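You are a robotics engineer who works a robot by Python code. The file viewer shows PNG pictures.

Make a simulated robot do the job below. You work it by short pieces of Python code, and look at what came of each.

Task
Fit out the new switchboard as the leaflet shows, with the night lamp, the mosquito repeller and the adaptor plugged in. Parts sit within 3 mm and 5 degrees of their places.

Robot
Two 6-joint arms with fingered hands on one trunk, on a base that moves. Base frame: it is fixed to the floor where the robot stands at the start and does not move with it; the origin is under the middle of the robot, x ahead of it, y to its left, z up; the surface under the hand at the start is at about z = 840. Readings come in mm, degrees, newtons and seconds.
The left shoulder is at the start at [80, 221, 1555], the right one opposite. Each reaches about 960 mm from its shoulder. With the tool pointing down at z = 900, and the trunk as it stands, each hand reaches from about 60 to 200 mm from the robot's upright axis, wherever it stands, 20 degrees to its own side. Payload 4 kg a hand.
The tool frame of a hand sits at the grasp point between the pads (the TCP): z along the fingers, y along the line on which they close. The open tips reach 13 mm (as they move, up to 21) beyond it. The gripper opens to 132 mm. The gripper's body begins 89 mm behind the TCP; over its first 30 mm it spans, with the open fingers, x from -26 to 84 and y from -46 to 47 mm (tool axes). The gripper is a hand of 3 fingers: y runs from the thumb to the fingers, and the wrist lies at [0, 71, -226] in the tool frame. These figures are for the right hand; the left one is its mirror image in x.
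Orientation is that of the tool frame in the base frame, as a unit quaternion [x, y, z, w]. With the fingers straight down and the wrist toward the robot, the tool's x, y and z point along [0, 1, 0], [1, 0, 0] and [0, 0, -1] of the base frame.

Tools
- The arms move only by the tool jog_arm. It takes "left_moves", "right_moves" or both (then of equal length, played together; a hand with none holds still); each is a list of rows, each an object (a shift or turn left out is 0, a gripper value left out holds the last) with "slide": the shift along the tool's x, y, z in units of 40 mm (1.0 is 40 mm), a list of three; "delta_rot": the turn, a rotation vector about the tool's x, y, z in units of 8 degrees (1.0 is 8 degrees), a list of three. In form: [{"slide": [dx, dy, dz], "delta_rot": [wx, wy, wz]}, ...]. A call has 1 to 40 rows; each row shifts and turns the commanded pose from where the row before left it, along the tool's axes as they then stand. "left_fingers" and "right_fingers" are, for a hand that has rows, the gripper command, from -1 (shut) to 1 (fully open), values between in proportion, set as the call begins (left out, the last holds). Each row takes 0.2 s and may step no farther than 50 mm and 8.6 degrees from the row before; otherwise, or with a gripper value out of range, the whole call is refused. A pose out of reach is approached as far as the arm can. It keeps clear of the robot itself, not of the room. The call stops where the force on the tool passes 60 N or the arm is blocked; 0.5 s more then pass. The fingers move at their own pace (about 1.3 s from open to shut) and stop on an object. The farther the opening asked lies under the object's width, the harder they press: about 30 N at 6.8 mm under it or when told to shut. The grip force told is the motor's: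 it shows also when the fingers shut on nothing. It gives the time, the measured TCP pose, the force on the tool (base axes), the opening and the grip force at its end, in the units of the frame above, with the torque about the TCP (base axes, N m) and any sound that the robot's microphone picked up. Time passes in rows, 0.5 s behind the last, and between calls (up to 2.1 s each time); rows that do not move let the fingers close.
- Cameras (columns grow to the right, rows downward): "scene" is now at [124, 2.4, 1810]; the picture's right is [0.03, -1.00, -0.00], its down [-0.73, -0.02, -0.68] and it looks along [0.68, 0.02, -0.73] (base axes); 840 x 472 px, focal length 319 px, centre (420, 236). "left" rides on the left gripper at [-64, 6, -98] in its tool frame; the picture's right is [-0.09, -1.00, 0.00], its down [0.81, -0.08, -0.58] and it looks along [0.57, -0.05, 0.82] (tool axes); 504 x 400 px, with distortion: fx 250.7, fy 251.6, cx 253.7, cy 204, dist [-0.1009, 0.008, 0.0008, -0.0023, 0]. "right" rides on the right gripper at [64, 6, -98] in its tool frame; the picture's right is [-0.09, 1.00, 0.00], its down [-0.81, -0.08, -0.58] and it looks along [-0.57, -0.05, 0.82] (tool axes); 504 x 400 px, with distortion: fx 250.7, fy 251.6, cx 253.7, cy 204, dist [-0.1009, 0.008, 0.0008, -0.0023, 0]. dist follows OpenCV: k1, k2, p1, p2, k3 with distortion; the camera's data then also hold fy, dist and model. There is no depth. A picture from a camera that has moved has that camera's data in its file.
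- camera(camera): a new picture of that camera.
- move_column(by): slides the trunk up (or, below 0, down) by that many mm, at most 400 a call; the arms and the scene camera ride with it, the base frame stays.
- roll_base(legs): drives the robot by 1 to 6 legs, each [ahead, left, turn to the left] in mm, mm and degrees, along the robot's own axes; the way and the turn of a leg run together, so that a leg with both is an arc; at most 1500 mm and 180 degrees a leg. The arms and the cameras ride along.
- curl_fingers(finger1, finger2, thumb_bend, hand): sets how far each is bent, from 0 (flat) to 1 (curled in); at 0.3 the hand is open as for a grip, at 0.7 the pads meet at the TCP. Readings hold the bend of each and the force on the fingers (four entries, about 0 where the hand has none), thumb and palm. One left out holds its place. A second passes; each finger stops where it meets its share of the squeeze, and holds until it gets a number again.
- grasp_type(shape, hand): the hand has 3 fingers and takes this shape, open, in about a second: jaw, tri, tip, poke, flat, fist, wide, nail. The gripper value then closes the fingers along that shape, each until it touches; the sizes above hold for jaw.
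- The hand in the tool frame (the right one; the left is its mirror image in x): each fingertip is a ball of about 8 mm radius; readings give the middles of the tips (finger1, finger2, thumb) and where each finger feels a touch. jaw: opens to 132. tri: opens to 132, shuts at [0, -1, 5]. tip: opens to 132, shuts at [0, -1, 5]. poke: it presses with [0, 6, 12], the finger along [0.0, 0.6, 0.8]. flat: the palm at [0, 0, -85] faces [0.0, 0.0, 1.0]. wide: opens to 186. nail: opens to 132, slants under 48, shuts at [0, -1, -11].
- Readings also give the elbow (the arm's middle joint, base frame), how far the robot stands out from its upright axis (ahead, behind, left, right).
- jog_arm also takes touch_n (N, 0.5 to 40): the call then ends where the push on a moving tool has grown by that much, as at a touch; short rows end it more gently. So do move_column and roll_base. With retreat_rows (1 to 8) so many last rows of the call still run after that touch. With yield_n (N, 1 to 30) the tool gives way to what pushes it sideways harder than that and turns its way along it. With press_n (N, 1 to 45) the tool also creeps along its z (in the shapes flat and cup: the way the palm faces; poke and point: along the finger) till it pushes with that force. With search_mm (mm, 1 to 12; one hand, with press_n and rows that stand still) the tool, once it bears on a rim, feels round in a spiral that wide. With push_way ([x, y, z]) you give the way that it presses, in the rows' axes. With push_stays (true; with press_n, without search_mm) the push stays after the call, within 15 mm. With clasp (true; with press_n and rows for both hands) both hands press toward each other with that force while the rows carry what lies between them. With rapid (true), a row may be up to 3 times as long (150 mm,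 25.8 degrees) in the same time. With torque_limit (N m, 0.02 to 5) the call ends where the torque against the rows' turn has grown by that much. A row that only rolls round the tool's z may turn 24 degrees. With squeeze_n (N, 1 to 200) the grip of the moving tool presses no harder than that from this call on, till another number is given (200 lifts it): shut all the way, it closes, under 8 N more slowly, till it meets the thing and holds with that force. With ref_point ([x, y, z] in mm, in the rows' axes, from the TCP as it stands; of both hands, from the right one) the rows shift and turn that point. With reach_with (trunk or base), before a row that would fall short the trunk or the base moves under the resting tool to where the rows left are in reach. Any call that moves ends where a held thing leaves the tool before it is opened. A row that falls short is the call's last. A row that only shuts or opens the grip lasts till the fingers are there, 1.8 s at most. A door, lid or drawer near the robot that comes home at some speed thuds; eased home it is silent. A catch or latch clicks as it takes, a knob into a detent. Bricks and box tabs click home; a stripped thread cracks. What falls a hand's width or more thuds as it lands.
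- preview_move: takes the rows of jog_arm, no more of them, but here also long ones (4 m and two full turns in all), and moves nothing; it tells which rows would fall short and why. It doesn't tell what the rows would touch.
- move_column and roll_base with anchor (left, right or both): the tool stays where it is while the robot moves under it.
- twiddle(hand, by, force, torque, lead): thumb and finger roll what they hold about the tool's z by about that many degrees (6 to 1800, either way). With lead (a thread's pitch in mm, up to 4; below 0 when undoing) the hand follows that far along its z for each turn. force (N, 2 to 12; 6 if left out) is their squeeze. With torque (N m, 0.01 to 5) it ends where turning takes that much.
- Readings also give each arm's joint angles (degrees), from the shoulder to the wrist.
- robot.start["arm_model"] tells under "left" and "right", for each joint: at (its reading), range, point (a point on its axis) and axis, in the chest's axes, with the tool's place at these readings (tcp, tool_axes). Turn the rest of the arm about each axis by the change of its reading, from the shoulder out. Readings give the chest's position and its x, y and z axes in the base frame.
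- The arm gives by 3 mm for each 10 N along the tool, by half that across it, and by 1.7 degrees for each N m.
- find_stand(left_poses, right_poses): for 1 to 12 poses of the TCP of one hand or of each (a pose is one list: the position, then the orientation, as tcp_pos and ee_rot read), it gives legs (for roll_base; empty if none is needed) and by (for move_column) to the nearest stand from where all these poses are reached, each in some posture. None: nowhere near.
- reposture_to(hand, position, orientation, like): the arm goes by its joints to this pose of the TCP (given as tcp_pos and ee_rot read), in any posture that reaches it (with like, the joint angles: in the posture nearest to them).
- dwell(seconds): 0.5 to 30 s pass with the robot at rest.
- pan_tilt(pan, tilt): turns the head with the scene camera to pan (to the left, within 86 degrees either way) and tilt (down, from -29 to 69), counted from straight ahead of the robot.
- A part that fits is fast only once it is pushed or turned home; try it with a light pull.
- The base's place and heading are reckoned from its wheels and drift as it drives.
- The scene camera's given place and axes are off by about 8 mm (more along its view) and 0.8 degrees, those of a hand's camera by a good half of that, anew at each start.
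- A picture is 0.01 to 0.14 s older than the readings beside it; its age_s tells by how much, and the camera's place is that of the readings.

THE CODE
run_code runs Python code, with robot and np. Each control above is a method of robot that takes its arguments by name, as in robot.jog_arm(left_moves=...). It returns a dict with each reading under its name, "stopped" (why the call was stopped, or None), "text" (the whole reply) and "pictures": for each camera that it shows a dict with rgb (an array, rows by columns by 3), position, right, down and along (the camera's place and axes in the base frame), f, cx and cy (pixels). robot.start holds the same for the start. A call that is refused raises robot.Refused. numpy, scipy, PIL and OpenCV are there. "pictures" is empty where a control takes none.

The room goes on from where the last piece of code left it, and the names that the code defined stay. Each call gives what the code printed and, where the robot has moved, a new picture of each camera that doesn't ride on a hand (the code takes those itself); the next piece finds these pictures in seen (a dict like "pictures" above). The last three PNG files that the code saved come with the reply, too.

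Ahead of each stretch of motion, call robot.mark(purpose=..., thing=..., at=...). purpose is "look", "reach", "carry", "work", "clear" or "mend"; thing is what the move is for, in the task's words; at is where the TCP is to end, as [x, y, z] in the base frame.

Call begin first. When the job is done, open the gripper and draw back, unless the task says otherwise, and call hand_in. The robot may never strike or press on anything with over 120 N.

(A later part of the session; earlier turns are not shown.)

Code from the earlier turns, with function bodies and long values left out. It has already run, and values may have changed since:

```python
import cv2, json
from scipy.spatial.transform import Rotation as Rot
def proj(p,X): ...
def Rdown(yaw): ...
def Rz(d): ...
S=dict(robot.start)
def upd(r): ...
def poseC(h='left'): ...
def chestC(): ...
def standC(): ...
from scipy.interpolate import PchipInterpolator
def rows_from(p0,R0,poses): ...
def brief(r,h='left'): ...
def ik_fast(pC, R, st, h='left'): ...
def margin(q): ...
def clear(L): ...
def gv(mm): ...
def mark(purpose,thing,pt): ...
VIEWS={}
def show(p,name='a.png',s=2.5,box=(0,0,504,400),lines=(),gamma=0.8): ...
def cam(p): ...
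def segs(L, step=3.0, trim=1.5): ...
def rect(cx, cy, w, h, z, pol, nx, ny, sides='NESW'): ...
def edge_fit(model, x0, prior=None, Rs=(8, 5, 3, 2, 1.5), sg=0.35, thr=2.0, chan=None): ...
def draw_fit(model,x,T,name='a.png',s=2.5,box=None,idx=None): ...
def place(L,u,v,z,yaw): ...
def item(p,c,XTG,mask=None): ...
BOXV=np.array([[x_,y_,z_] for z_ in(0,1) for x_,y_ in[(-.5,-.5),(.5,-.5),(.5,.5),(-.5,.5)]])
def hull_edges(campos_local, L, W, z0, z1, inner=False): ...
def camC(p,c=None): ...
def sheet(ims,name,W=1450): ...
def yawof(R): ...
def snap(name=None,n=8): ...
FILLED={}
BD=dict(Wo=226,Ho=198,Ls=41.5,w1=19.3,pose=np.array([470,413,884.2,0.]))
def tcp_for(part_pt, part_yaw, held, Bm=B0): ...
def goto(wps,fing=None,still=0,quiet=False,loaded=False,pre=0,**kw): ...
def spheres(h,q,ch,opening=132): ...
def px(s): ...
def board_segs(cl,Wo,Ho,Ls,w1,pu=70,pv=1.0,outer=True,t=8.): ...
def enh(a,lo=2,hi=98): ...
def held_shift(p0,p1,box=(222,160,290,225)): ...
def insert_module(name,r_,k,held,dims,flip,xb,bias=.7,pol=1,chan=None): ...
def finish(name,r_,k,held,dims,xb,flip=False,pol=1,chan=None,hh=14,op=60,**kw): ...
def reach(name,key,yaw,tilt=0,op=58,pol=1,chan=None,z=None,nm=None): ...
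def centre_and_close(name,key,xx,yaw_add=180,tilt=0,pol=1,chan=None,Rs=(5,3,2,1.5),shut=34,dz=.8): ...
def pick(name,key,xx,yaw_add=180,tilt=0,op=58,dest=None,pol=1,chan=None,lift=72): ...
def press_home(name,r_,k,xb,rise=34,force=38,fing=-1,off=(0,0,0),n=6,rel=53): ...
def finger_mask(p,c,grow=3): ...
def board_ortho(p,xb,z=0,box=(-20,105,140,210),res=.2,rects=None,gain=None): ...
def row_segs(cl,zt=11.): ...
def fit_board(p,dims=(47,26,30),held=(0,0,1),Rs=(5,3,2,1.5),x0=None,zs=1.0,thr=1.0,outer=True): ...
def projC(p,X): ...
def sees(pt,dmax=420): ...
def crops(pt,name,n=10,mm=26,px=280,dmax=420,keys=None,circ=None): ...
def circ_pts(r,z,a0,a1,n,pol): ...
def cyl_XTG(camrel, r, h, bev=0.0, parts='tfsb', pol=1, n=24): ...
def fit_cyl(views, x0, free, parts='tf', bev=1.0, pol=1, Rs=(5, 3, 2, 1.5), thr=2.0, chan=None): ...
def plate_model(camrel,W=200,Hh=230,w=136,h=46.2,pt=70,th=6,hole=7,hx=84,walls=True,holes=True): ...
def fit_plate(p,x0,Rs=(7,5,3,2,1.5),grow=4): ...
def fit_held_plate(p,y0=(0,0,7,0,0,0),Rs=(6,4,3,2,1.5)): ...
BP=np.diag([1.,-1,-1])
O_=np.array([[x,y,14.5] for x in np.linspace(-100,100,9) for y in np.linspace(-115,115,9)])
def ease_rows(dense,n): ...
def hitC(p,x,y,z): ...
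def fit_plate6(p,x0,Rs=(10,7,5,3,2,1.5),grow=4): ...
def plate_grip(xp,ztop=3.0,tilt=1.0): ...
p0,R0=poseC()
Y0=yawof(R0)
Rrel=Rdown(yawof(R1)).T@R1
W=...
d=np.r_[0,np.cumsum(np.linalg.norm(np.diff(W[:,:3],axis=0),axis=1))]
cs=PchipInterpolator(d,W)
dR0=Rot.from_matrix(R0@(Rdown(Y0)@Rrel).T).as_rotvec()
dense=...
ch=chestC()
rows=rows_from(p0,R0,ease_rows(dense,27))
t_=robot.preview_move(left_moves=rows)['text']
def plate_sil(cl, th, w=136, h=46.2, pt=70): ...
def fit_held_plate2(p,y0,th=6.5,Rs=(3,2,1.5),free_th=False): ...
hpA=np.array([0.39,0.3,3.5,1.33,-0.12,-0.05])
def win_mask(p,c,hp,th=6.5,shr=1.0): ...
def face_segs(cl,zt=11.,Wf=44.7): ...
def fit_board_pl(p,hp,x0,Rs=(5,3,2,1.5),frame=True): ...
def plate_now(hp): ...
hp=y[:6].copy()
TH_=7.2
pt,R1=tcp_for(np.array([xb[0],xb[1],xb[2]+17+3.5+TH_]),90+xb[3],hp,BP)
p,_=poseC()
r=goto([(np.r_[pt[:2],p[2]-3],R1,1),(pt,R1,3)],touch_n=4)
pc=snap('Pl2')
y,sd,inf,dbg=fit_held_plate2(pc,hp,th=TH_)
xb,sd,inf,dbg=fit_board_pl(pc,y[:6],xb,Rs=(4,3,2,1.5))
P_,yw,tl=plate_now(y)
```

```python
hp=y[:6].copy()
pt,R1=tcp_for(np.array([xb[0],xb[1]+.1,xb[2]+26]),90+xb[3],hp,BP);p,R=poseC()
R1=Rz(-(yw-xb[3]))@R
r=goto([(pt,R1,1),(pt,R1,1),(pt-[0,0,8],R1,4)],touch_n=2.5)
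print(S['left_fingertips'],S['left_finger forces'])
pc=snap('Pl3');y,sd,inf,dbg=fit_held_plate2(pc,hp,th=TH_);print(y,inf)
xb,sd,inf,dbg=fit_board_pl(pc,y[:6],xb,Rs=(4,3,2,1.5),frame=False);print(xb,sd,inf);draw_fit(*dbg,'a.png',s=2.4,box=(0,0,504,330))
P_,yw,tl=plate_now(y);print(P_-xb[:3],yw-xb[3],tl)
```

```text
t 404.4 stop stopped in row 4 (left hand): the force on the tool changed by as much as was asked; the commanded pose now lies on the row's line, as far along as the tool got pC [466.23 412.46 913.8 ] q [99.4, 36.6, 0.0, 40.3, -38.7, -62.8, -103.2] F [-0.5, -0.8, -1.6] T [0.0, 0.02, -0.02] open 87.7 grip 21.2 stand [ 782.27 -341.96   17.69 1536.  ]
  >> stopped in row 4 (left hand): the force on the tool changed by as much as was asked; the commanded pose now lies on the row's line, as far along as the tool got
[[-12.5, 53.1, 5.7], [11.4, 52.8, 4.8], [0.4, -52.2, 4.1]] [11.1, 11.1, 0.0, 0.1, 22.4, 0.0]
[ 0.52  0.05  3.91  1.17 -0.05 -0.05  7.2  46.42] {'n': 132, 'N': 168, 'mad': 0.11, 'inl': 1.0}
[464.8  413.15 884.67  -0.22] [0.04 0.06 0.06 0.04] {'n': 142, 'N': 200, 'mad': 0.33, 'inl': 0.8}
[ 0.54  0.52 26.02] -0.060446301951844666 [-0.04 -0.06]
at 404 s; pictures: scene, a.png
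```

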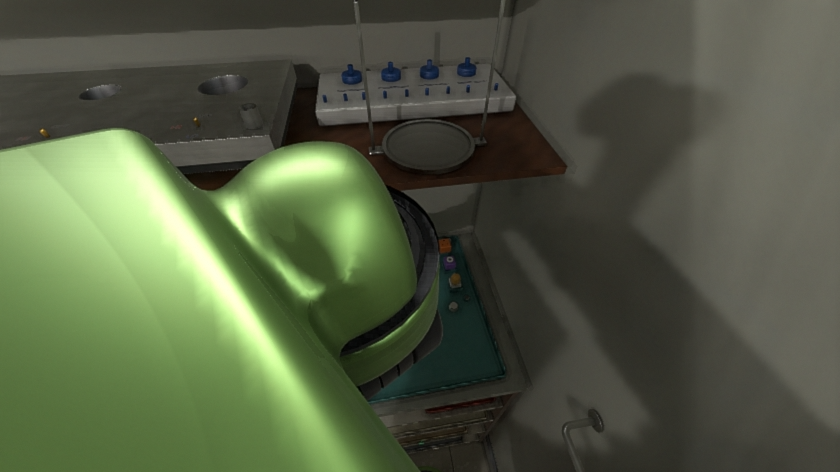

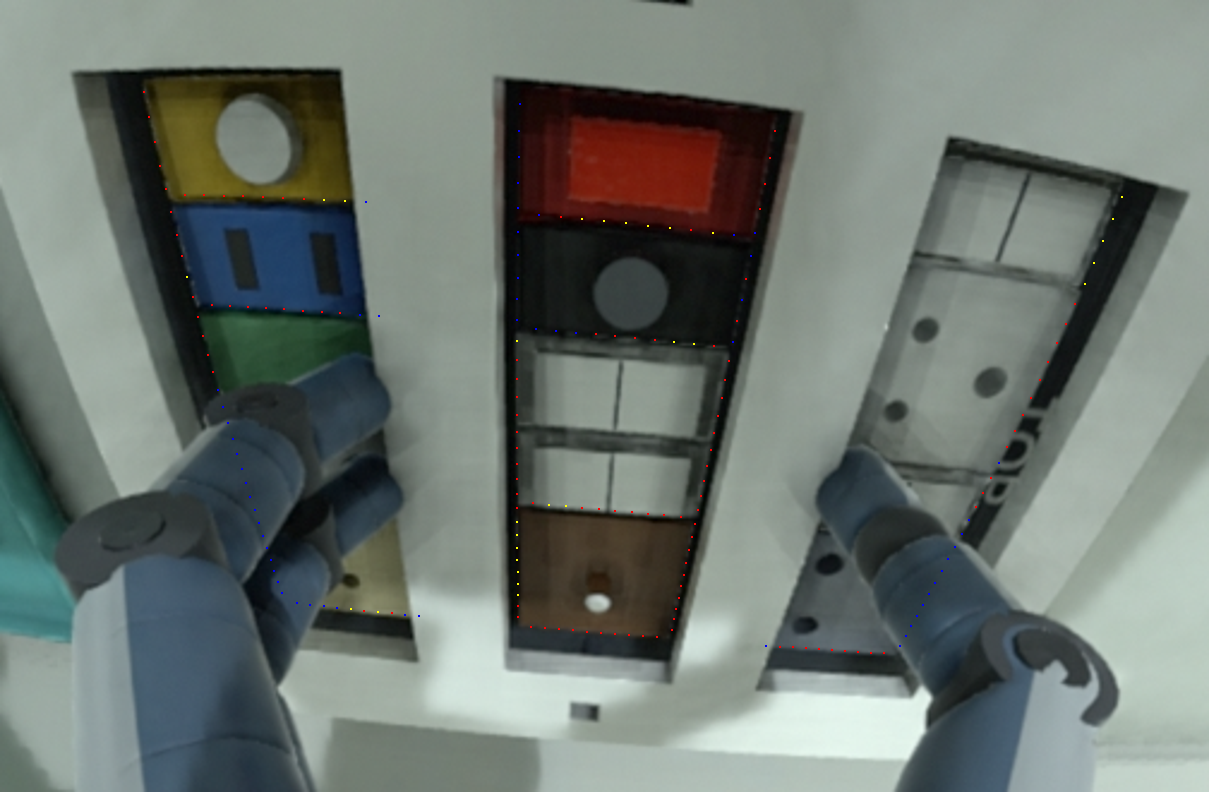

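```python
ims=[]
for key,dims in (('hov',(47,25,30)),('pre',(47,25,30)),('in',(47,25,30)),('out20',None),('out21',None),('out10',None),('out11',None),('out12',None)):
    p=VIEWS[key]
    F0=dict(FILLED)
    for k_ in ((2,0),(2,1),(2,2),(2,3),(2,4)):
        if key in('out10','out11','out12'): FILLED.pop(k_,None)
    try:
        b,sd,inf,_=fit_board(p,dims=dims,Rs=(6,4,3,2,1.5))
    finally:
        FILLED.clear();FILLED.update(F0)
    x_,sd,inf2,dbg=fit_cyl([p],(b[0],b[1]-84,b[2]+17,3.2,17),[0,1,3],'tf',bev=.3,pol=1,Rs=(4,3,2,1.5),thr=1)
    print(key,b,inf['inl'],'stud',(x_[:3]-b[:3]).round(2),x_[3].round(2),inf2,(camC(p)-b[:3]).round(0))
    uv=projC(p,x_[:3]-[0,0,7])[0];im=draw_fit(*dbg,None,s=6,box=(int(uv[0])-28,max(0,int(uv[1])-28),int(uv[0])+28,int(uv[1])+28))[0];ims.append(im)
sheet(ims,'a.png')
```

```text
hov [466.58 414.29 884.01   0.04] 0.97 stud [ -0.46 -83.72  17.  ] 3.51 {'n': 46, 'N': 48, 'mad': 0.13, 'inl': 1.0} [  77. -124.  146.]
pre [466.23 413.43 884.85   0.01] 0.95 stud [ -0.3  -83.65  17.  ] 3.26 {'n': 41, 'N': 48, 'mad': 0.15, 'inl': 0.98} [  76. -126.  133.]
in [465.44 414.45 883.13   0.05] 0.97 stud [ -0.32 -83.68  17.  ] 3.43 {'n': 46, 'N': 48, 'mad': 0.14, 'inl': 1.0} [  75. -126.  116.]
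out20 [465.63 414.01 884.13   0.  ] 0.93 stud [ -0.58 -83.1   17.  ] 2.74 {'n': 48, 'N': 48, 'mad': 0.16, 'inl': 0.9} [  73. -122.  179.]
out21 [466.6  413.75 884.01   0.04] 0.95 stud [ -0.3  -84.37  17.  ] 3.55 {'n': 48, 'N': 48, 'mad': 0.29, 'inl': 0.79} [  75. -104.  177.]
out10 [465.32 414.42 884.28   0.06] 0.96 stud [  0.06 -84.14  17.  ] 3.35 {'n': 46, 'N': 48, 'mad': 0.24, 'inl': 0.78} [   4. -122.  179.]
out11 [466.19 413.73 883.22   0.02] 0.95 stud [  0.48 -85.52  17.  ] 3.15 {'n': 48, 'N': 48, 'mad': 0.18, 'inl': 0.94} [  6. -99. 181.]
out12 [465.82 413.92 884.34   0.05] 0.97 stud [  0.07 -83.75  17.  ] 3.66 {'n': 48, 'N': 48, 'mad': 0.17, 'inl': 1.0} [  6. -77. 181.]
at 404 s; pictures: a.png
```

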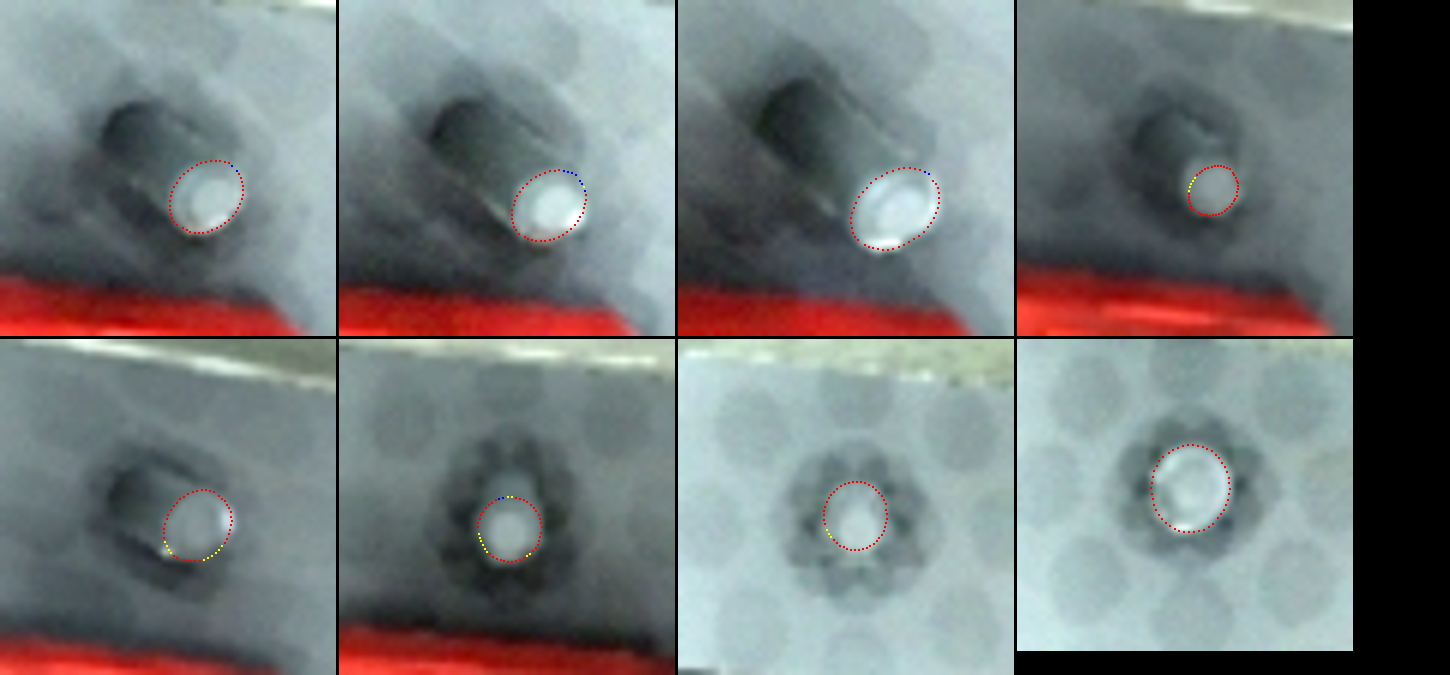

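```python
p,R=poseC();e=P_-xb[:3];pt=p-[e[0],e[1],0]
r=goto([(pt,R,1),(pt-[0,0,7.5],R,4)],touch_n=5)
print(S['left_fingertips'],S['left_finger forces'])
pc=snap('Pl4');y,sd,inf,dbg=fit_held_plate2(pc,hp,th=TH_);print(y,inf)
xb,sd,inf,dbg=fit_board_pl(pc,y[:6],xb,Rs=(4,3,2,1.5),frame=False);print(xb,sd,inf);draw_fit(*dbg,'a.png',s=2.4,box=(0,0,504,330))
P_,yw,tl=plate_now(y);print(P_-xb[:3],yw-xb[3],tl)
```

```text
t 405.8 stop stopped in row 4 (left hand): the force on the tool changed by as much as was asked; the commanded pose now lies on the row's line, as far along as the tool got pC [466.09 412.46 913.5 ] q [99.4, 36.8, 0.0, 39.8, -39.1, -62.5, -102.8] F [-0.9, -0.2, 1.5] T [0.13, 0.09, -0.02] open 87.4 grip 22.1 stand [ 782.27 -341.96   17.69 1536.  ]
  >> stopped in row 4 (left hand): the force on the tool changed by as much as was asked; the commanded pose now lies on the row's line, as far along as the tool got
[[-12.5, 53.1, 5.7], [11.4, 52.8, 4.8], [0.4, -52.2, 4.1]] [11.4, 11.3, 0.0, 0.0, 25.3, 0.0]
[ 0.53  0.13  3.81  1.28 -0.04 -0.04  7.2  46.43] {'n': 135, 'N': 168, 'mad': 0.13, 'inl': 1.0}
[465.54 414.33 884.95  -0.26] [0.03 0.05 0.06 0.04] {'n': 140, 'N': 200, 'mad': 0.27, 'inl': 0.85}
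[-0.43  0.45 25.43] -0.07528906051986167 [ 0.29 -0.13]
at 406 s; pictures: scene, a.png
```

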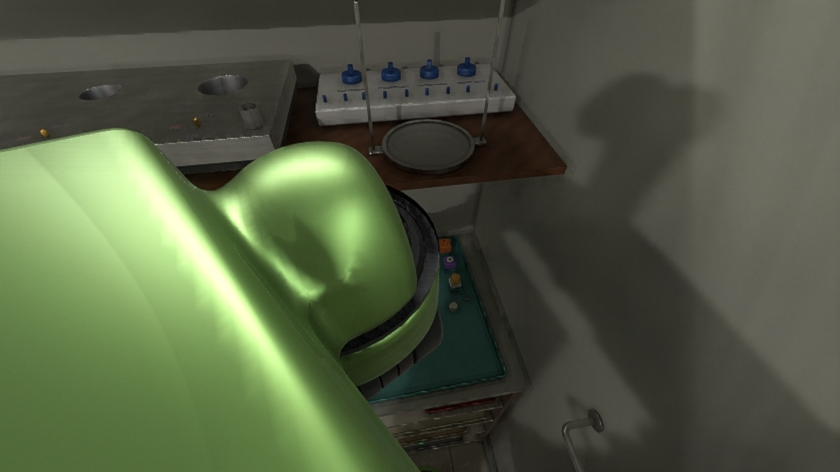

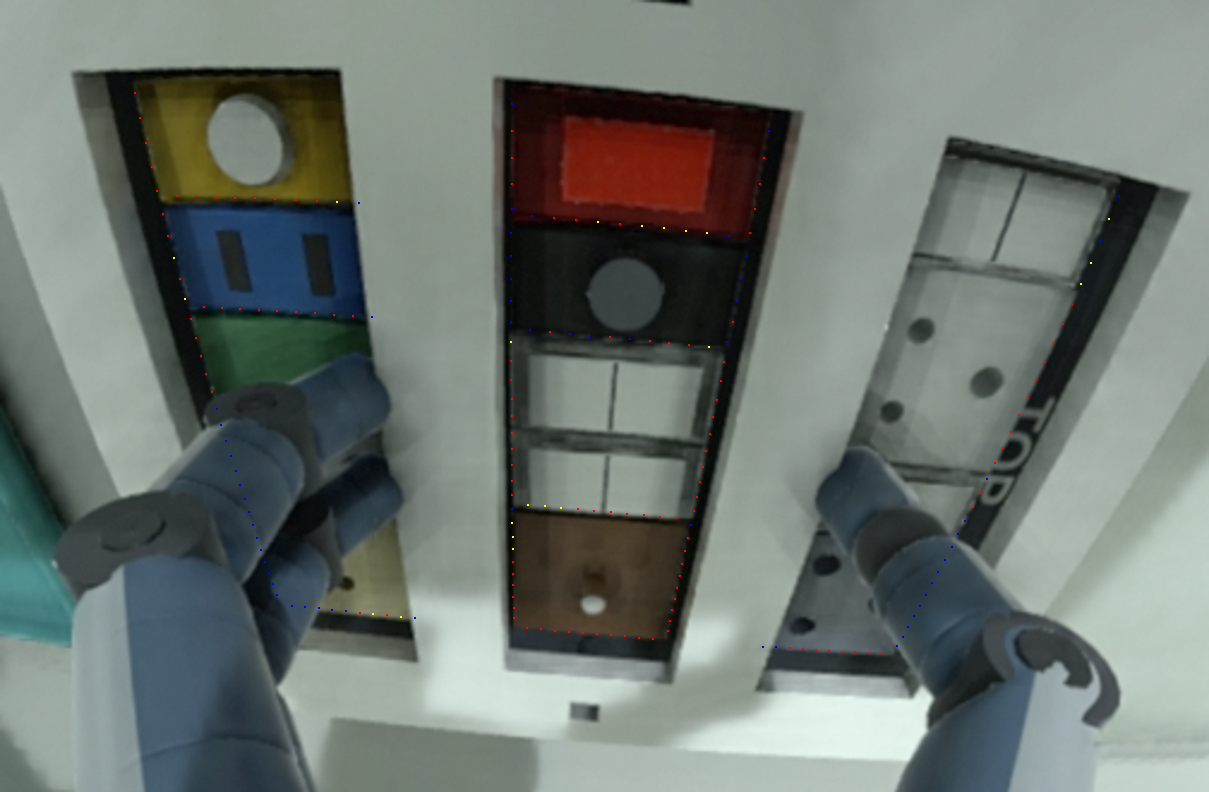

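```python
print(camC(pc)-xb[:3])
c=cam(pc)
for nm,(du,dv,z,r_) in dict(bell=(70,-56.25,15,7.6),fuse=(0,-33.75,15,7),spindle=(0,45,22,2.6)).items():
    x_,sd,inf2,dbg=fit_cyl([pc],(xb[0]+du,xb[1]+dv,xb[2]+z,r_,4),[0,1,3],'tf',bev=.1,pol=1,Rs=(5,3,2,1.5),thr=1)
    print(nm,(x_[:3]-P_-[du,dv,0]).round(2),x_[3].round(2),inf2)
def fit_rect(p,cen,w,h,pol,chan=None,sides='NESW'):
    c=cam(p);model=lambda x:[item(p,c,place(rect(0,0,x[2],x[3],0,pol,12,8,sides),x[0],x[1],cen[2],xb[3]))]
    x,sd,inf,T=edge_fit(model,np.r_[cen[:2],w,h],None,(4,3,2,1.5),thr=1,chan=chan);return x,inf
x_,inf=fit_rect(pc,xb[:3]+[0,-56.25,13],26,14,1);print('lens',x_[:2]-P_[:2]-[0,-56.25],x_[2:],inf)
for s_ in(-1,1):
    x_,inf=fit_rect(pc,xb[:3]+[70+s_*9,-33.75,11.3],5,12,-1);print('usb',x_[:2]-P_[:2]-[70+s_*9,-33.75],x_[2:],inf)
show(pc,'a.png',5,(40,15,340,150),gamma=.6)
```

```text
[  2.22 -68.42 129.1 ]
bell [ -0.02   0.17 -10.43] 6.97 {'n': 48, 'N': 48, 'mad': 0.06, 'inl': 0.94}
fuse [  0.17   0.46 -10.43] 6.99 {'n': 48, 'N': 48, 'mad': 0.04, 'inl': 0.98}
spindle [ 0.89 -1.76 -3.43] 2.95 {'n': 48, 'N': 48, 'mad': 0.09, 'inl': 1.0}
lens [0.34 0.15] [25.77 13.78] {'n': 40, 'N': 40, 'mad': 0.16, 'inl': 1.0}
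usb [0.24 0.27] [ 5.3  12.43] {'n': 40, 'N': 40, 'mad': 0.05, 'inl': 1.0}
usb [0.15 0.22] [ 5.25 12.51] {'n': 40, 'N': 40, 'mad': 0.07, 'inl': 1.0}
at 406 s; pictures: a.png
```

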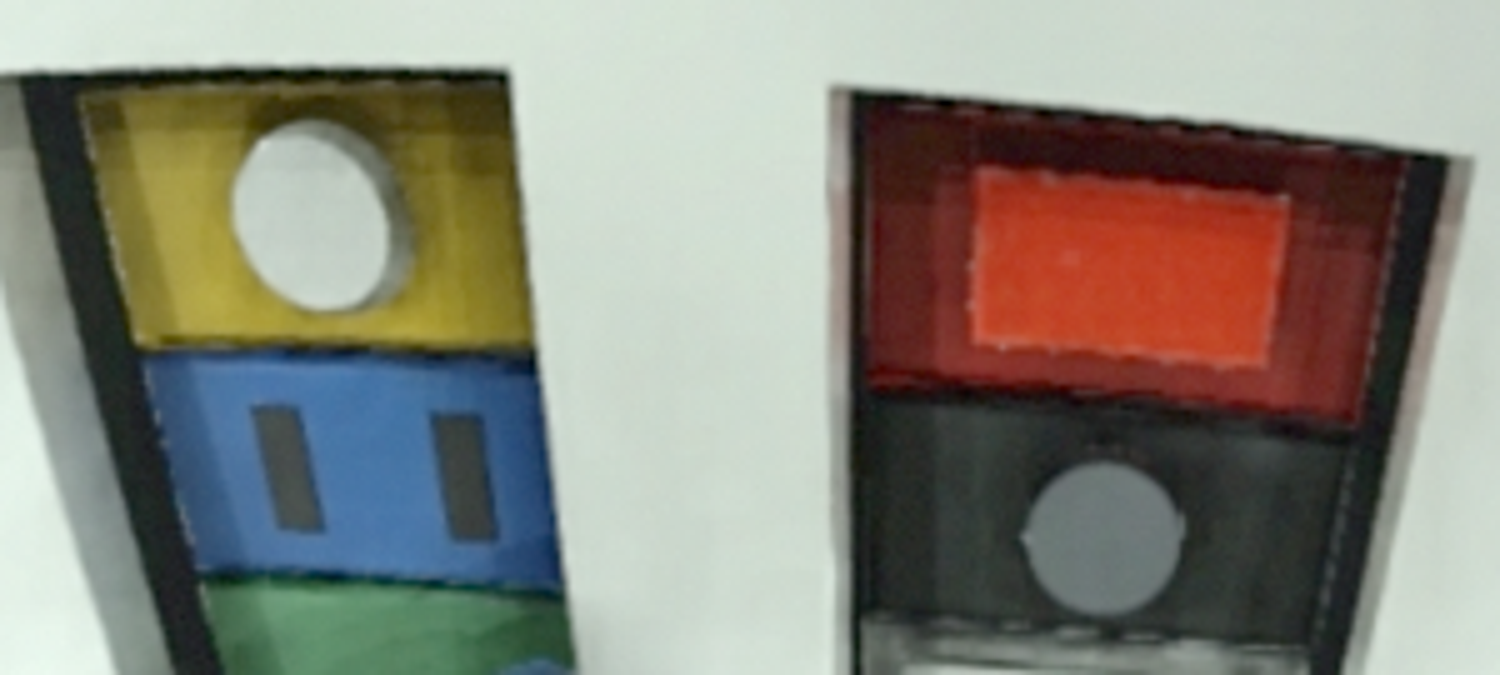

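```python
p,R=poseC();mark('carry','cover plate',p)
r=upd(robot.jog_arm(left_moves=[dict(slide=[0,0,0]),dict(slide=[0,0,0]),dict(slide=[0,0,-8/40])],left_fingers=gv(100)));brief(r)
pc=snap('Pl5');show(pc,'a.png',2.4,(0,0,504,360))
def fit_plate_seated(p,x0,th=7.2,Rs=(6,4,3,2,1.5)):
    c=cam(p);mk=finger_mask(p,c,4);x0=np.array(x0,float)
    L=rect(0,0,200,230,0,0,30,30)
    for s_ in(-1,1): L+=rect(s_*84,0,8.1,8.1,0,-1,3,3)
    X,T_,G=segs(L)
    def model(x):
        M=Rz(x[3]+90)@Rot.from_rotvec(np.radians([x[4],x[5],0])).as_matrix();return [item(p,c,(X@M.T+x[:3],T_@M.T,G),mk)]
    x,sd,inf,T=edge_fit(model,x0,lambda x:(x-x0)/[3,3,9,1,3,3],Rs);return x,sd,inf,(model,x,T)
```

```text
t 407.5 stop None pC [466.81 410.95 921.2 ] q [99.5, 35.8, 0.0, 42.9, -38.1, -64.1, -104.5] F [0.4, -0.1, -0.4] T [0.01, 0.03, 0.02] open 100.9 grip 0.0 stand [ 782.2  -341.89   17.69 1536.  ]
at 408 s; pictures: scene, a.png
```

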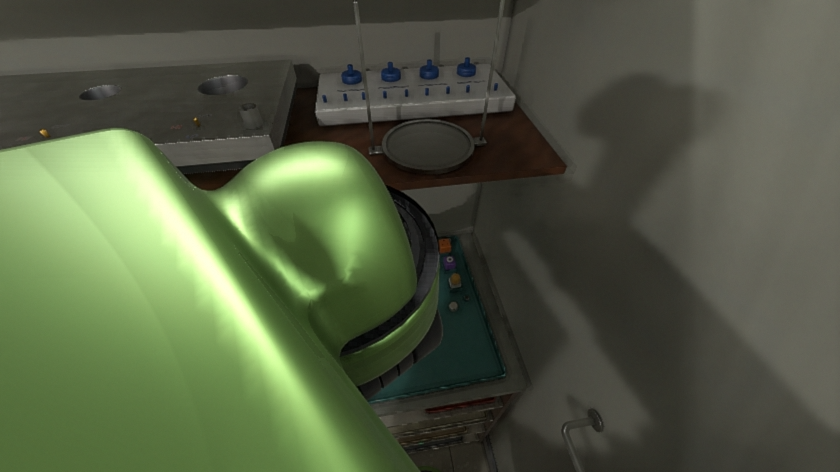

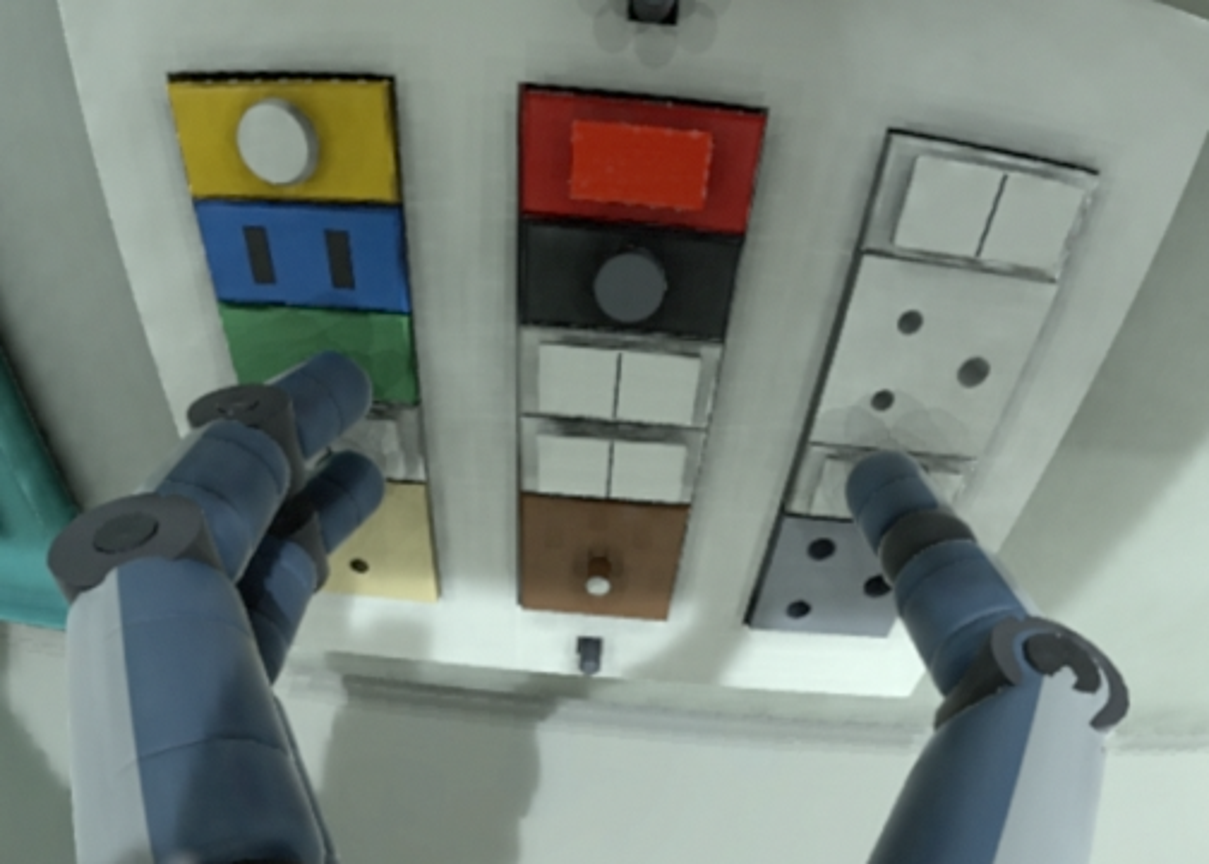

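```python
def fit_faces(p,x0,Rs=(4,3,2,1.5)):
    # board pose from flat marks on the module faces
    c=cam(p);mk=finger_mask(p,c,3);x0=np.array(x0,float)
    def model(x):
        L=[]
        for s_ in(-1,1): L+=rect(70+s_*9,-33.75,5.2,12.4,11.2,-1,4,8)
        X,T_,G=segs(L);out=[(X,T_,G)]
        for (du,dv,z,r_,pol) in ((0,-33.75,15,7,1),(70,-56.25,15,7,1)):
            a=circ_pts(r_,z,0,345,24,pol);out.append((a[0]+[du,dv,0],a[1],a[2]))
        L=[]
        for r_ in range(3): L+=rect((r_-1)*70,0,40,134.4,11,0,10,4,'N')
        L+=rect(70,-33,44.6,64,11,0,4,14,'E')
        out.append(segs(L));X,T_,G=[np.concatenate([o[i] for o in out]) for i in range(3)];M=Rz(x[3])
        return [item(p,c,(X@M.T+x[:3],T_@M.T,G),mk)]
    x,sd,inf,T=edge_fit(model,x0,lambda x:(x-x0)/[4,4,2,.3],Rs,thr=1.2);return x,sd,inf,(model,x,T)
xb,sd,inf,dbg=fit_faces(pc,xb);print(xb,sd,inf);draw_fit(*dbg,'b.png',s=2.4,box=(0,0,504,330))
x_,sd,inf,dbg=fit_plate_seated(pc,(*xb[:2],xb[2]+8,xb[3],0,0));print(x_,x_[:3]-xb[:3],sd,inf);draw_fit(*dbg,'a.png',s=2.4,box=(0,0,504,330))
```

```text
[465.87 414.3  883.3   -0.14] [0.06 0.06 0.09 0.05] {'n': 136, 'N': 140, 'mad': 0.24, 'inl': 0.97}
[466.64 414.2  891.37  -0.22   0.14   0.09] [ 0.77 -0.1   8.07] [0.1  0.08 0.05 0.06 0.07 0.05] {'n': 66, 'N': 144, 'mad': 0.08, 'inl': 0.98}
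at 408 s; pictures: b.png, a.png
```

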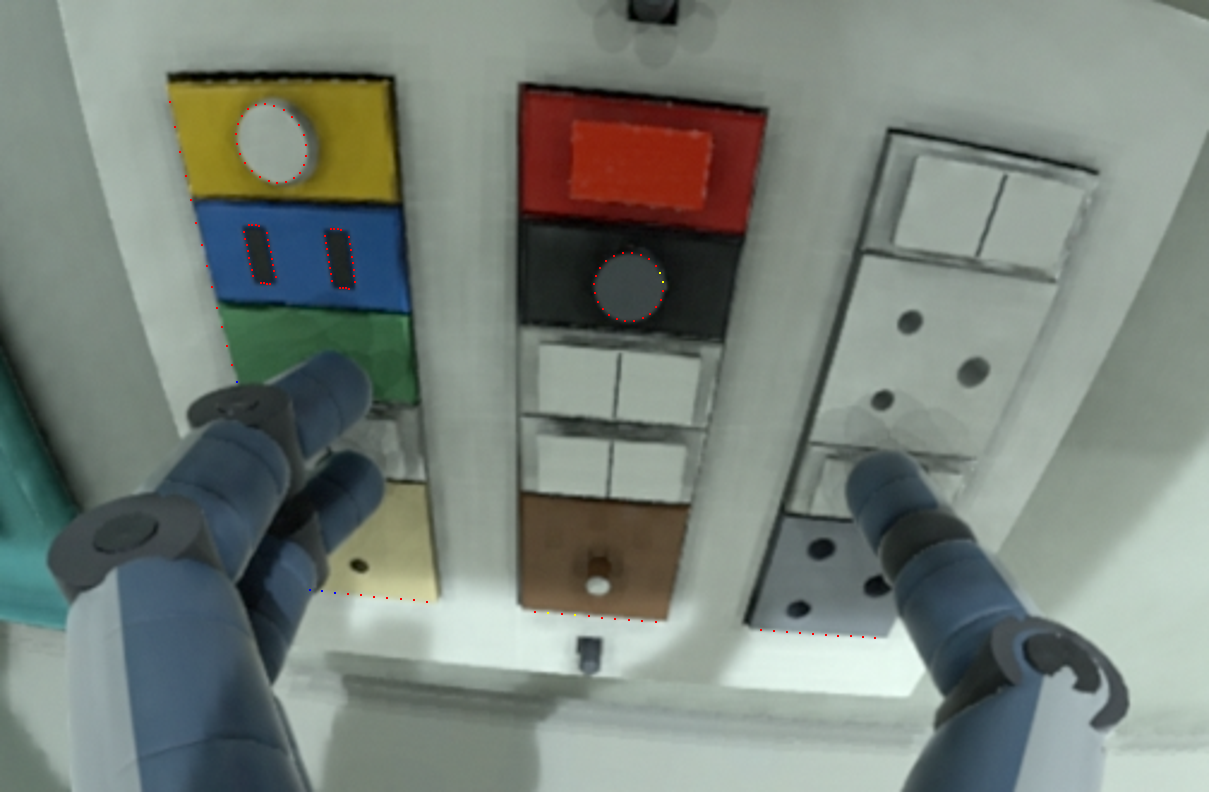

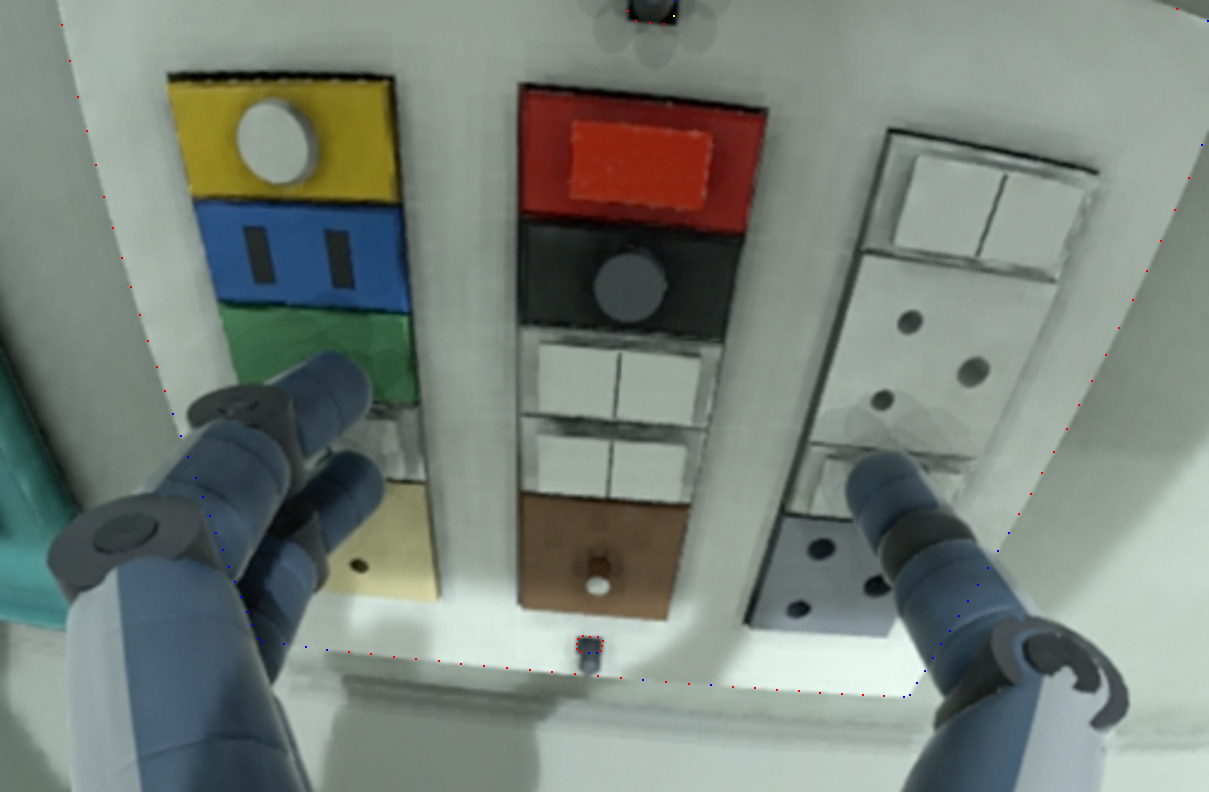

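```python
c0=np.array([x_[0],x_[1],x_[2]]);R=Rdown(x_[3]);mark('work','cover plate',c0+[0,0,13.5])
p,_=poseC()
goto([(np.r_[c0[:2],p[2]-1],R,1),(np.r_[c0[:2],p[2]-3],R,1),(c0+[0,0,17.5],R,1)],fing=gv(53),squeeze_n=200,quiet=True)
print(S['left_fingertips'],S['left_finger forces'],poseC()[0]-c0)
r=upd(robot.jog_arm(left_moves=[dict(slide=[0,0,0])]*6,press_n=35));brief(r)
print(S['left_fingertips'],S['left_finger forces'],poseC()[0]-c0)
pc=snap('Pl6')
xb,sd,inf,dbg=fit_faces(pc,xb);print(xb,sd,inf)
x_,sd,inf,dbg=fit_plate_seated(pc,(*xb[:2],xb[2]+8,xb[3],0,0));print(x_,x_[:3]-xb[:3],sd,inf);draw_fit(*dbg,'a.png',s=2.4,box=(0,0,504,330))
```

```text
[[-12.6, 33.1, 4.9], [11.2, 32.8, 4.1], [-0.1, -31.4, 3.2]] [0.0, 0.1, 0.0, 0.1, 0.0, 0.0] [-0.85 -0.38 18.63]
t 410.5 stop None pC [465.05 413.   907.6 ] q [99.0, 41.5, 0.0, 28.7, -42.4, -58.1, -97.7] F [-4.8, -10.1, 38.7] T [-0.29, -0.14, -0.04] open 51.4 grip 0.0 stand [ 782.27 -341.96   17.69 1536.4 ]
[[-11.4, 35.6, 5.0], [12.1, 35.4, 4.9], [-0.9, -34.0, 3.7]] [11.8, 10.9, 0.0, 0.1, 15.5, 0.1] [-1.59 -1.2  16.23]
[465.83 414.32 883.32  -0.08] [0.06 0.05 0.08 0.04] {'n': 128, 'N': 140, 'mad': 0.27, 'inl': 0.91}
[466.35 413.88 891.49  -0.2    0.07   0.15] [ 0.53 -0.44  8.17] [0.17 0.32 0.06 0.1  0.1  0.1 ] {'n': 57, 'N': 144, 'mad': 0.07, 'inl': 1.0}
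at 410 s; pictures: scene, a.png
```

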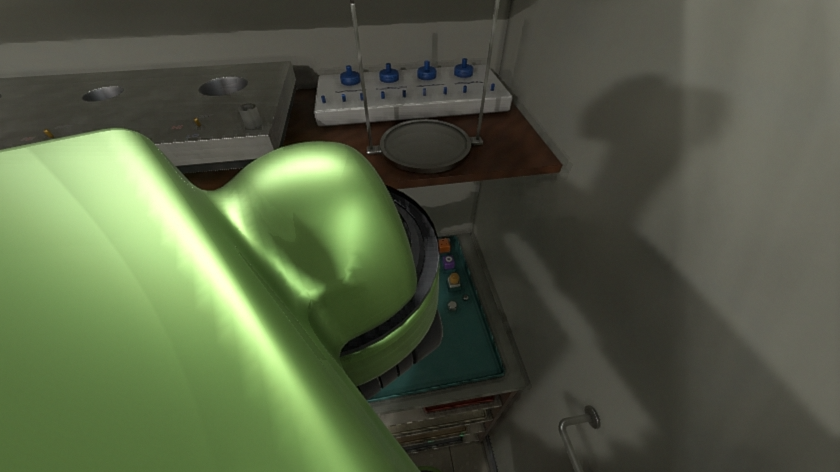

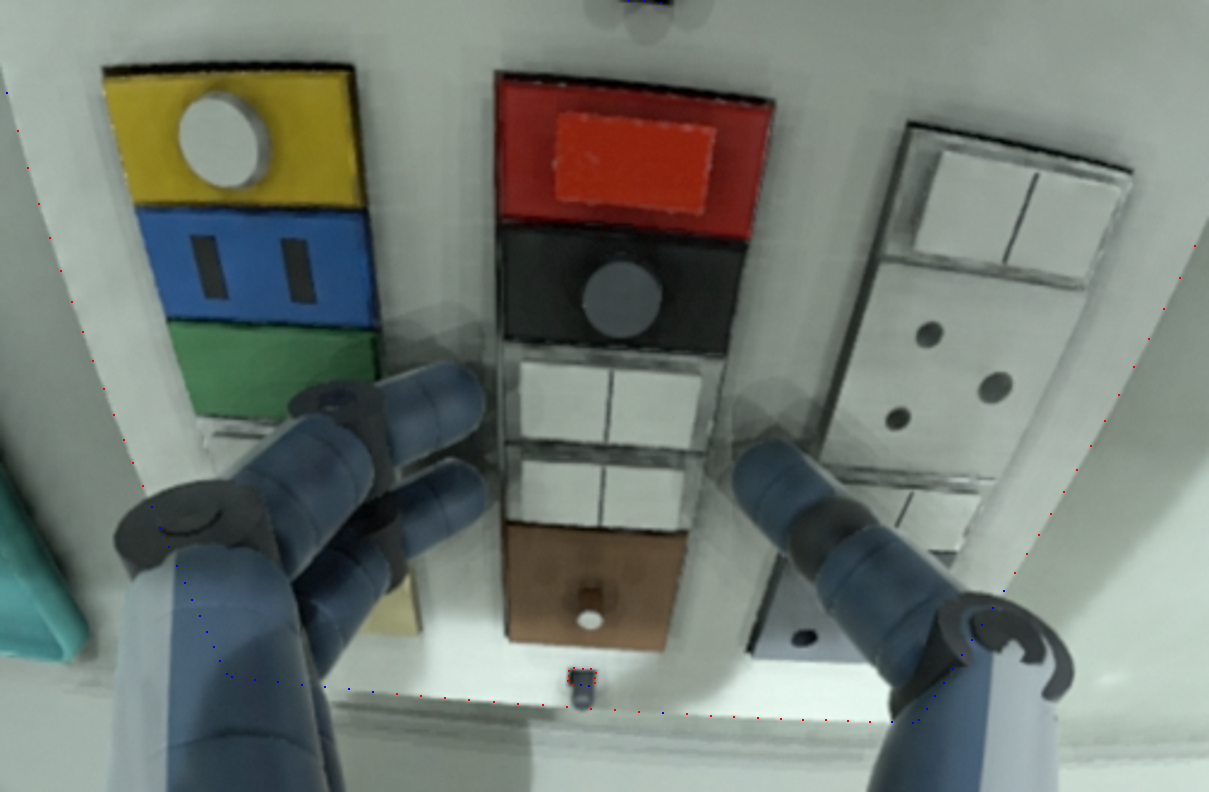

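```python
crops((1060,343,885),'a.png',n=8,mm=50,px=350);crops((1060,425,885),'b.png',n=8,mm=50,px=350);crops((1065,515,880),'c.png',n=8,mm=62,px=350)
```

```text
at 410 s; pictures: a.png, b.png, c.png
```

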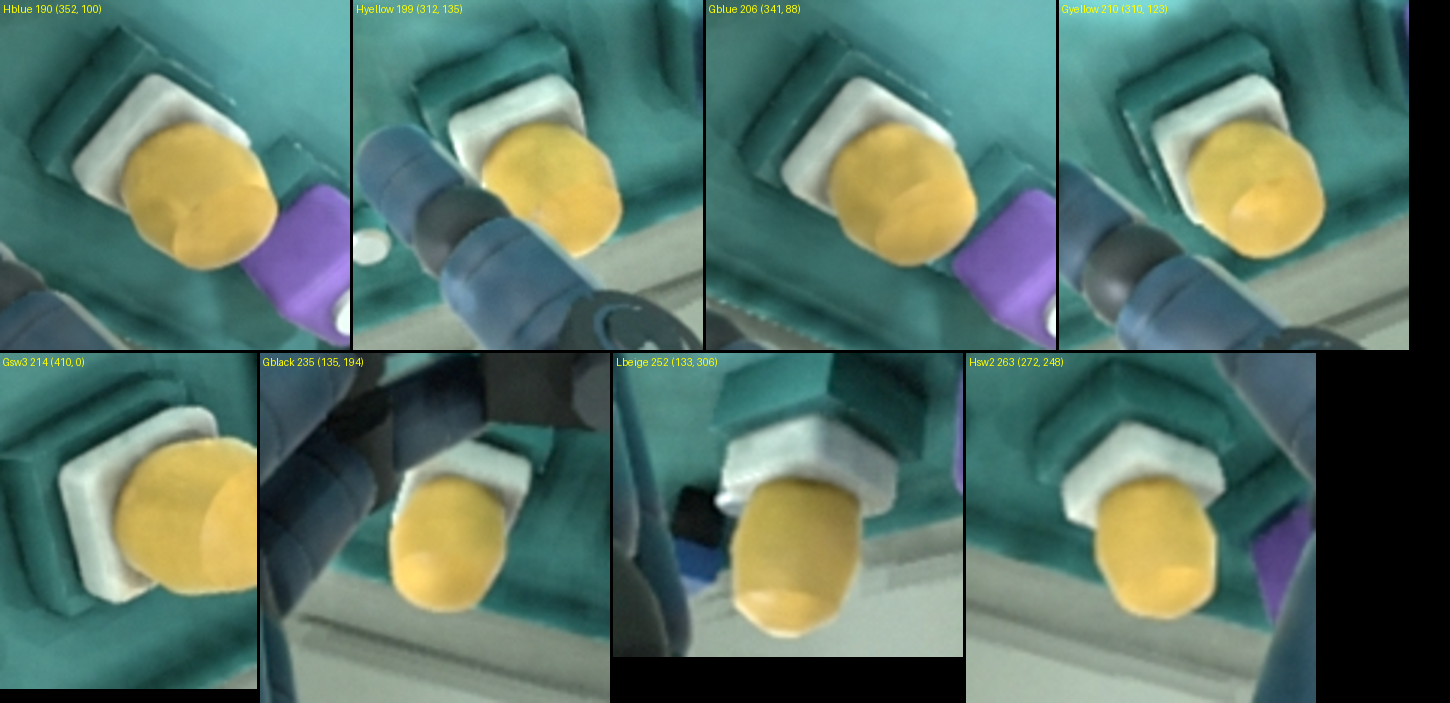

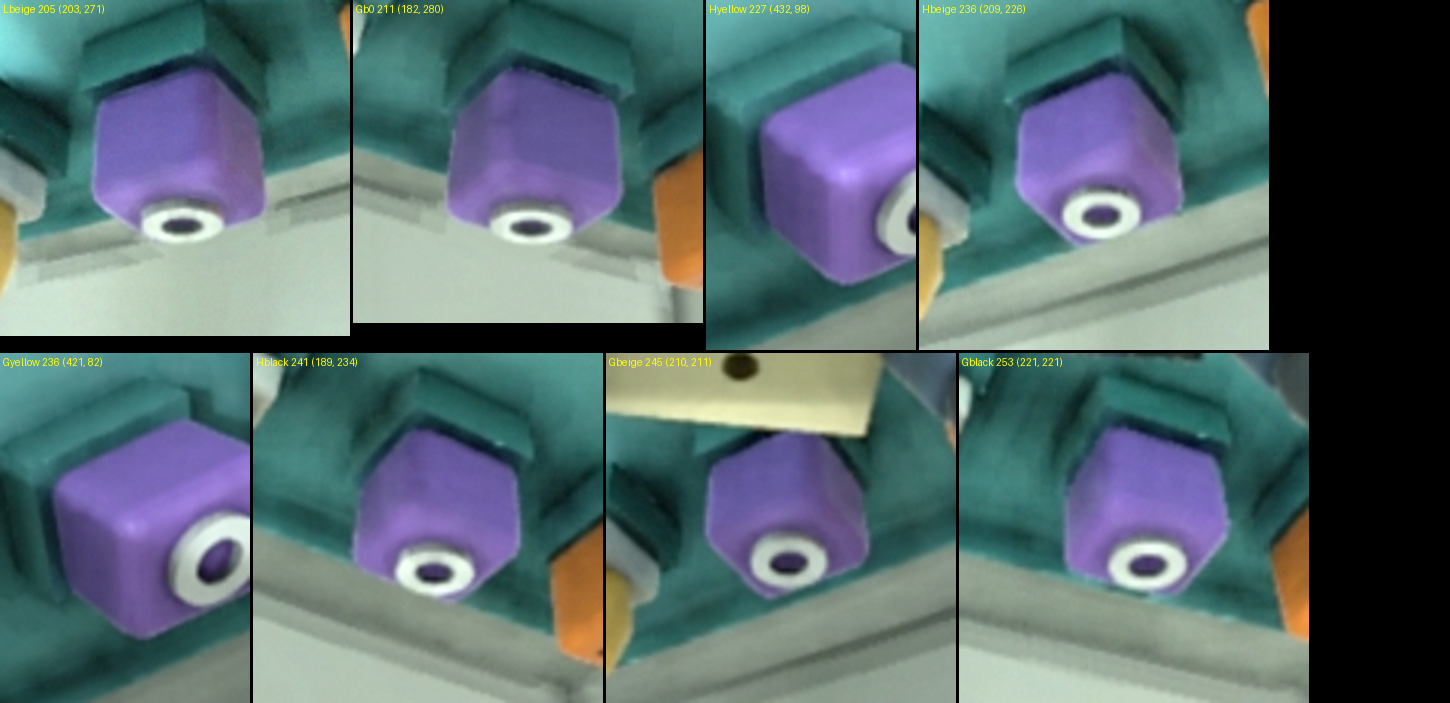

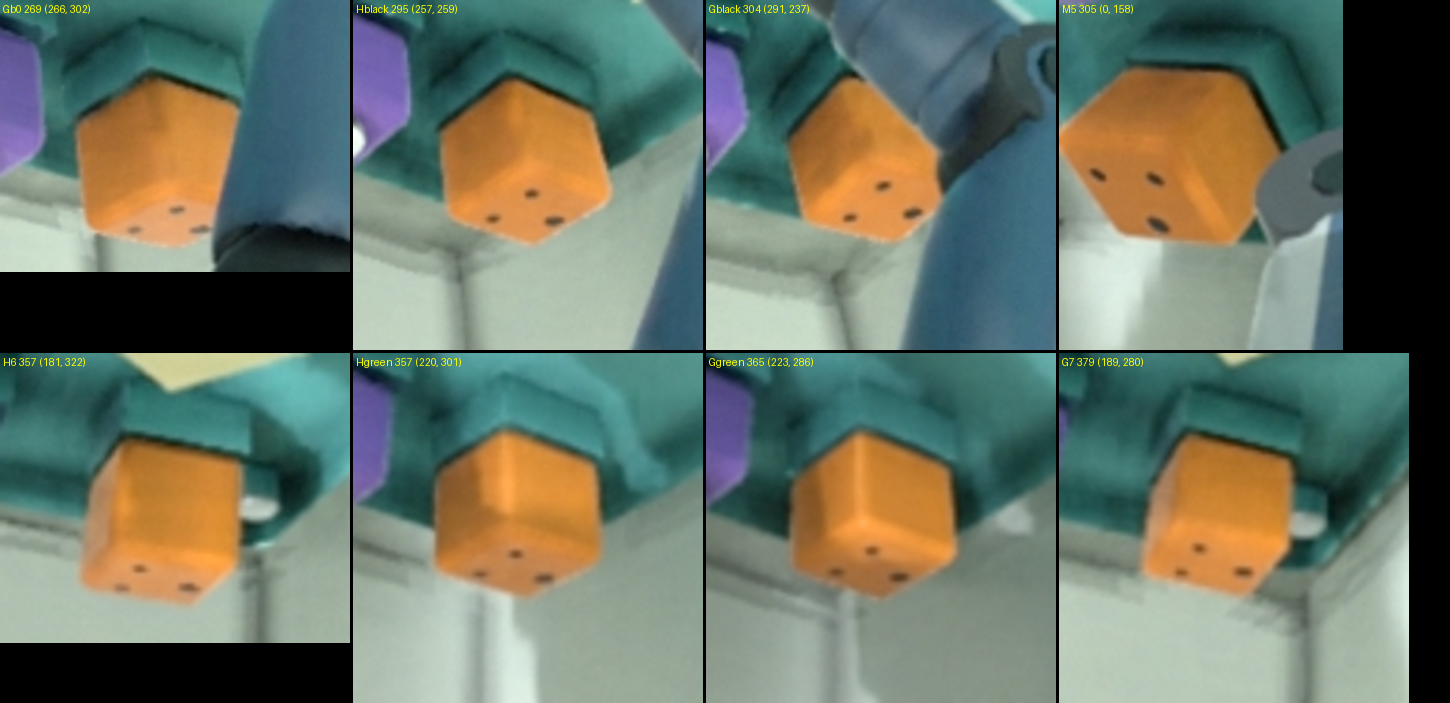

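```python
print(BOXV)
def rbox_XTG(cl,E,L,W,H,rho,pol=0,n=10,skip_top=False):
    V=BOXV*[L-2*rho,W-2*rho,H-2*rho]+[0,0,-H+rho];cen=np.array([0,0,-H/2]);X=[];T=[]
    for i,j in E:
        a,b=V[i],V[j];d=(b-a)/np.linalg.norm(b-a);nn=np.cross(d,(a+b)/2-cl);nn/=np.linalg.norm(nn)
        if nn@((a+b)/2-cen)<0: nn=-nn
        if skip_top and BOXV[i,2]==BOXV[j,2]==1: continue
        for t in np.linspace(.04,.96,n): X.append(a+(b-a)*t+nn*rho);T.append(d)
    return np.array(X),np.array(T),np.full(len(X),pol)
def fit_rbox(views,x0,free,rho=3.,pol=0,Rs=(6,4,3,2,1.5),chan=None,thr=2.,skip_top=False,slack=1.0,prior=None):
    x0=np.array(x0,float);cs=[cam(p) for p in views];mk=[finger_mask(p,c,2) for p,c in zip(views,cs)];cc=[camC(p,c) for p,c in zip(views,cs)];nf=len(free);nv=len(views) if len(views)>1 else 0
    y=np.r_[x0[free],np.zeros(3*nv)];xi=x0[free].copy()
    for rs_ in (Rs,Rs[-3:]):
        E=[hull_edges(Rz(x0[3]).T@(c0-x0[:3]),x0[4]-2*rho,x0[5]-2*rho,-x0[6]+rho,-rho) for c0 in cc]
        def model(y):
            x=x0.copy();x[free]=y[:nf];o=[];M=Rz(x[3])
            for k,(p,c,m,c0,e_) in enumerate(zip(views,cs,mk,cc,E)):
                t=x[:3]+(y[nf+3*k:nf+3*k+3] if nv else 0)
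                X,T,G=rbox_XTG(M.T@(c0-t),e_,*x[4:7],rho,pol,skip_top=skip_top);o.append(item(p,c,(X@M.T+t,T@M.T,G),m))
            return o
        y,sd,inf,T=edge_fit(model,y,lambda y:np.r_[y[nf:]/slack*2,(y[:nf]-xi)/(prior if prior is not None else 30)],rs_,chan=chan,thr=thr);x0[free]=y[:nf]
    return x0,sd[:nf],inf,(model,y,T)
V=[VIEWS[k] for k in ('Gb0','Hblack','Gblack','M5','H6','Hgreen','Ggreen','G7')]
xa,sd,inf,dbg=fit_rbox(V,(1060,507,900,0,44,44,38),[0,1,2,3,4,5,6]);print('ada',xa,sd,inf);draw_fit(*dbg,None);sheet(draw_fit(*dbg,None,s=4),'a.png')
V=[VIEWS[k] for k in ('Lbeige','Gb0','Hyellow','Hbeige','Gyellow','Hblack','Gblack','Pl1') if k!='Pl1']
xr,sd,inf,dbg=fit_rbox(V,(1060,425,898,0,40,42,36),[0,1,2,3,4,5,6],rho=4);print('rep',xr,sd,inf);sheet(draw_fit(*dbg,None,s=3.5),'b.png')
V=[VIEWS[k] for k in ('Hblue','Hyellow','Gblue','Gyellow','Gsw3','Lbeige','Hsw2')]
xl,sd,inf,dbg=fit_rbox(V,(1060,343,874,0,34,40,13),[0,1,2,3,4,5,6],rho=3,pol=1,skip_top=True);print('lamp',xl,sd,inf);sheet(draw_fit(*dbg,None,s=3.5),'c.png')
```

```text
[[-0.5 -0.5  0. ]
 [ 0.5 -0.5  0. ]
 [ 0.5  0.5  0. ]
 [-0.5  0.5  0. ]
 [-0.5 -0.5  1. ]
 [ 0.5 -0.5  1. ]
 [ 0.5  0.5  1. ]
 [-0.5  0.5  1. ]]
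ada [1058.67  505.12  896.85   -0.35   40.95   41.06   33.43] [0.64 0.47 0.4  0.22 0.17 0.14 0.13] {'n': 422, 'N': 480, 'mad': 0.15, 'inl': 0.93}
rep [1060.51  425.92  895.13   -0.12   36.67   39.55   32.31] [0.38 0.22 0.32 0.19 0.13 0.1  0.11] {'n': 370, 'N': 420, 'mad': 0.16, 'inl': 0.94}
lamp [1060.37  345.56  869.83   -0.2    35.51   35.88    6.71] [ 0.26  0.24 16.    0.16  0.11  0.12 15.99] {'n': 243, 'N': 280, 'mad': 0.09, 'inl': 1.0}
at 410 s; pictures: a.png, b.png, c.png
```

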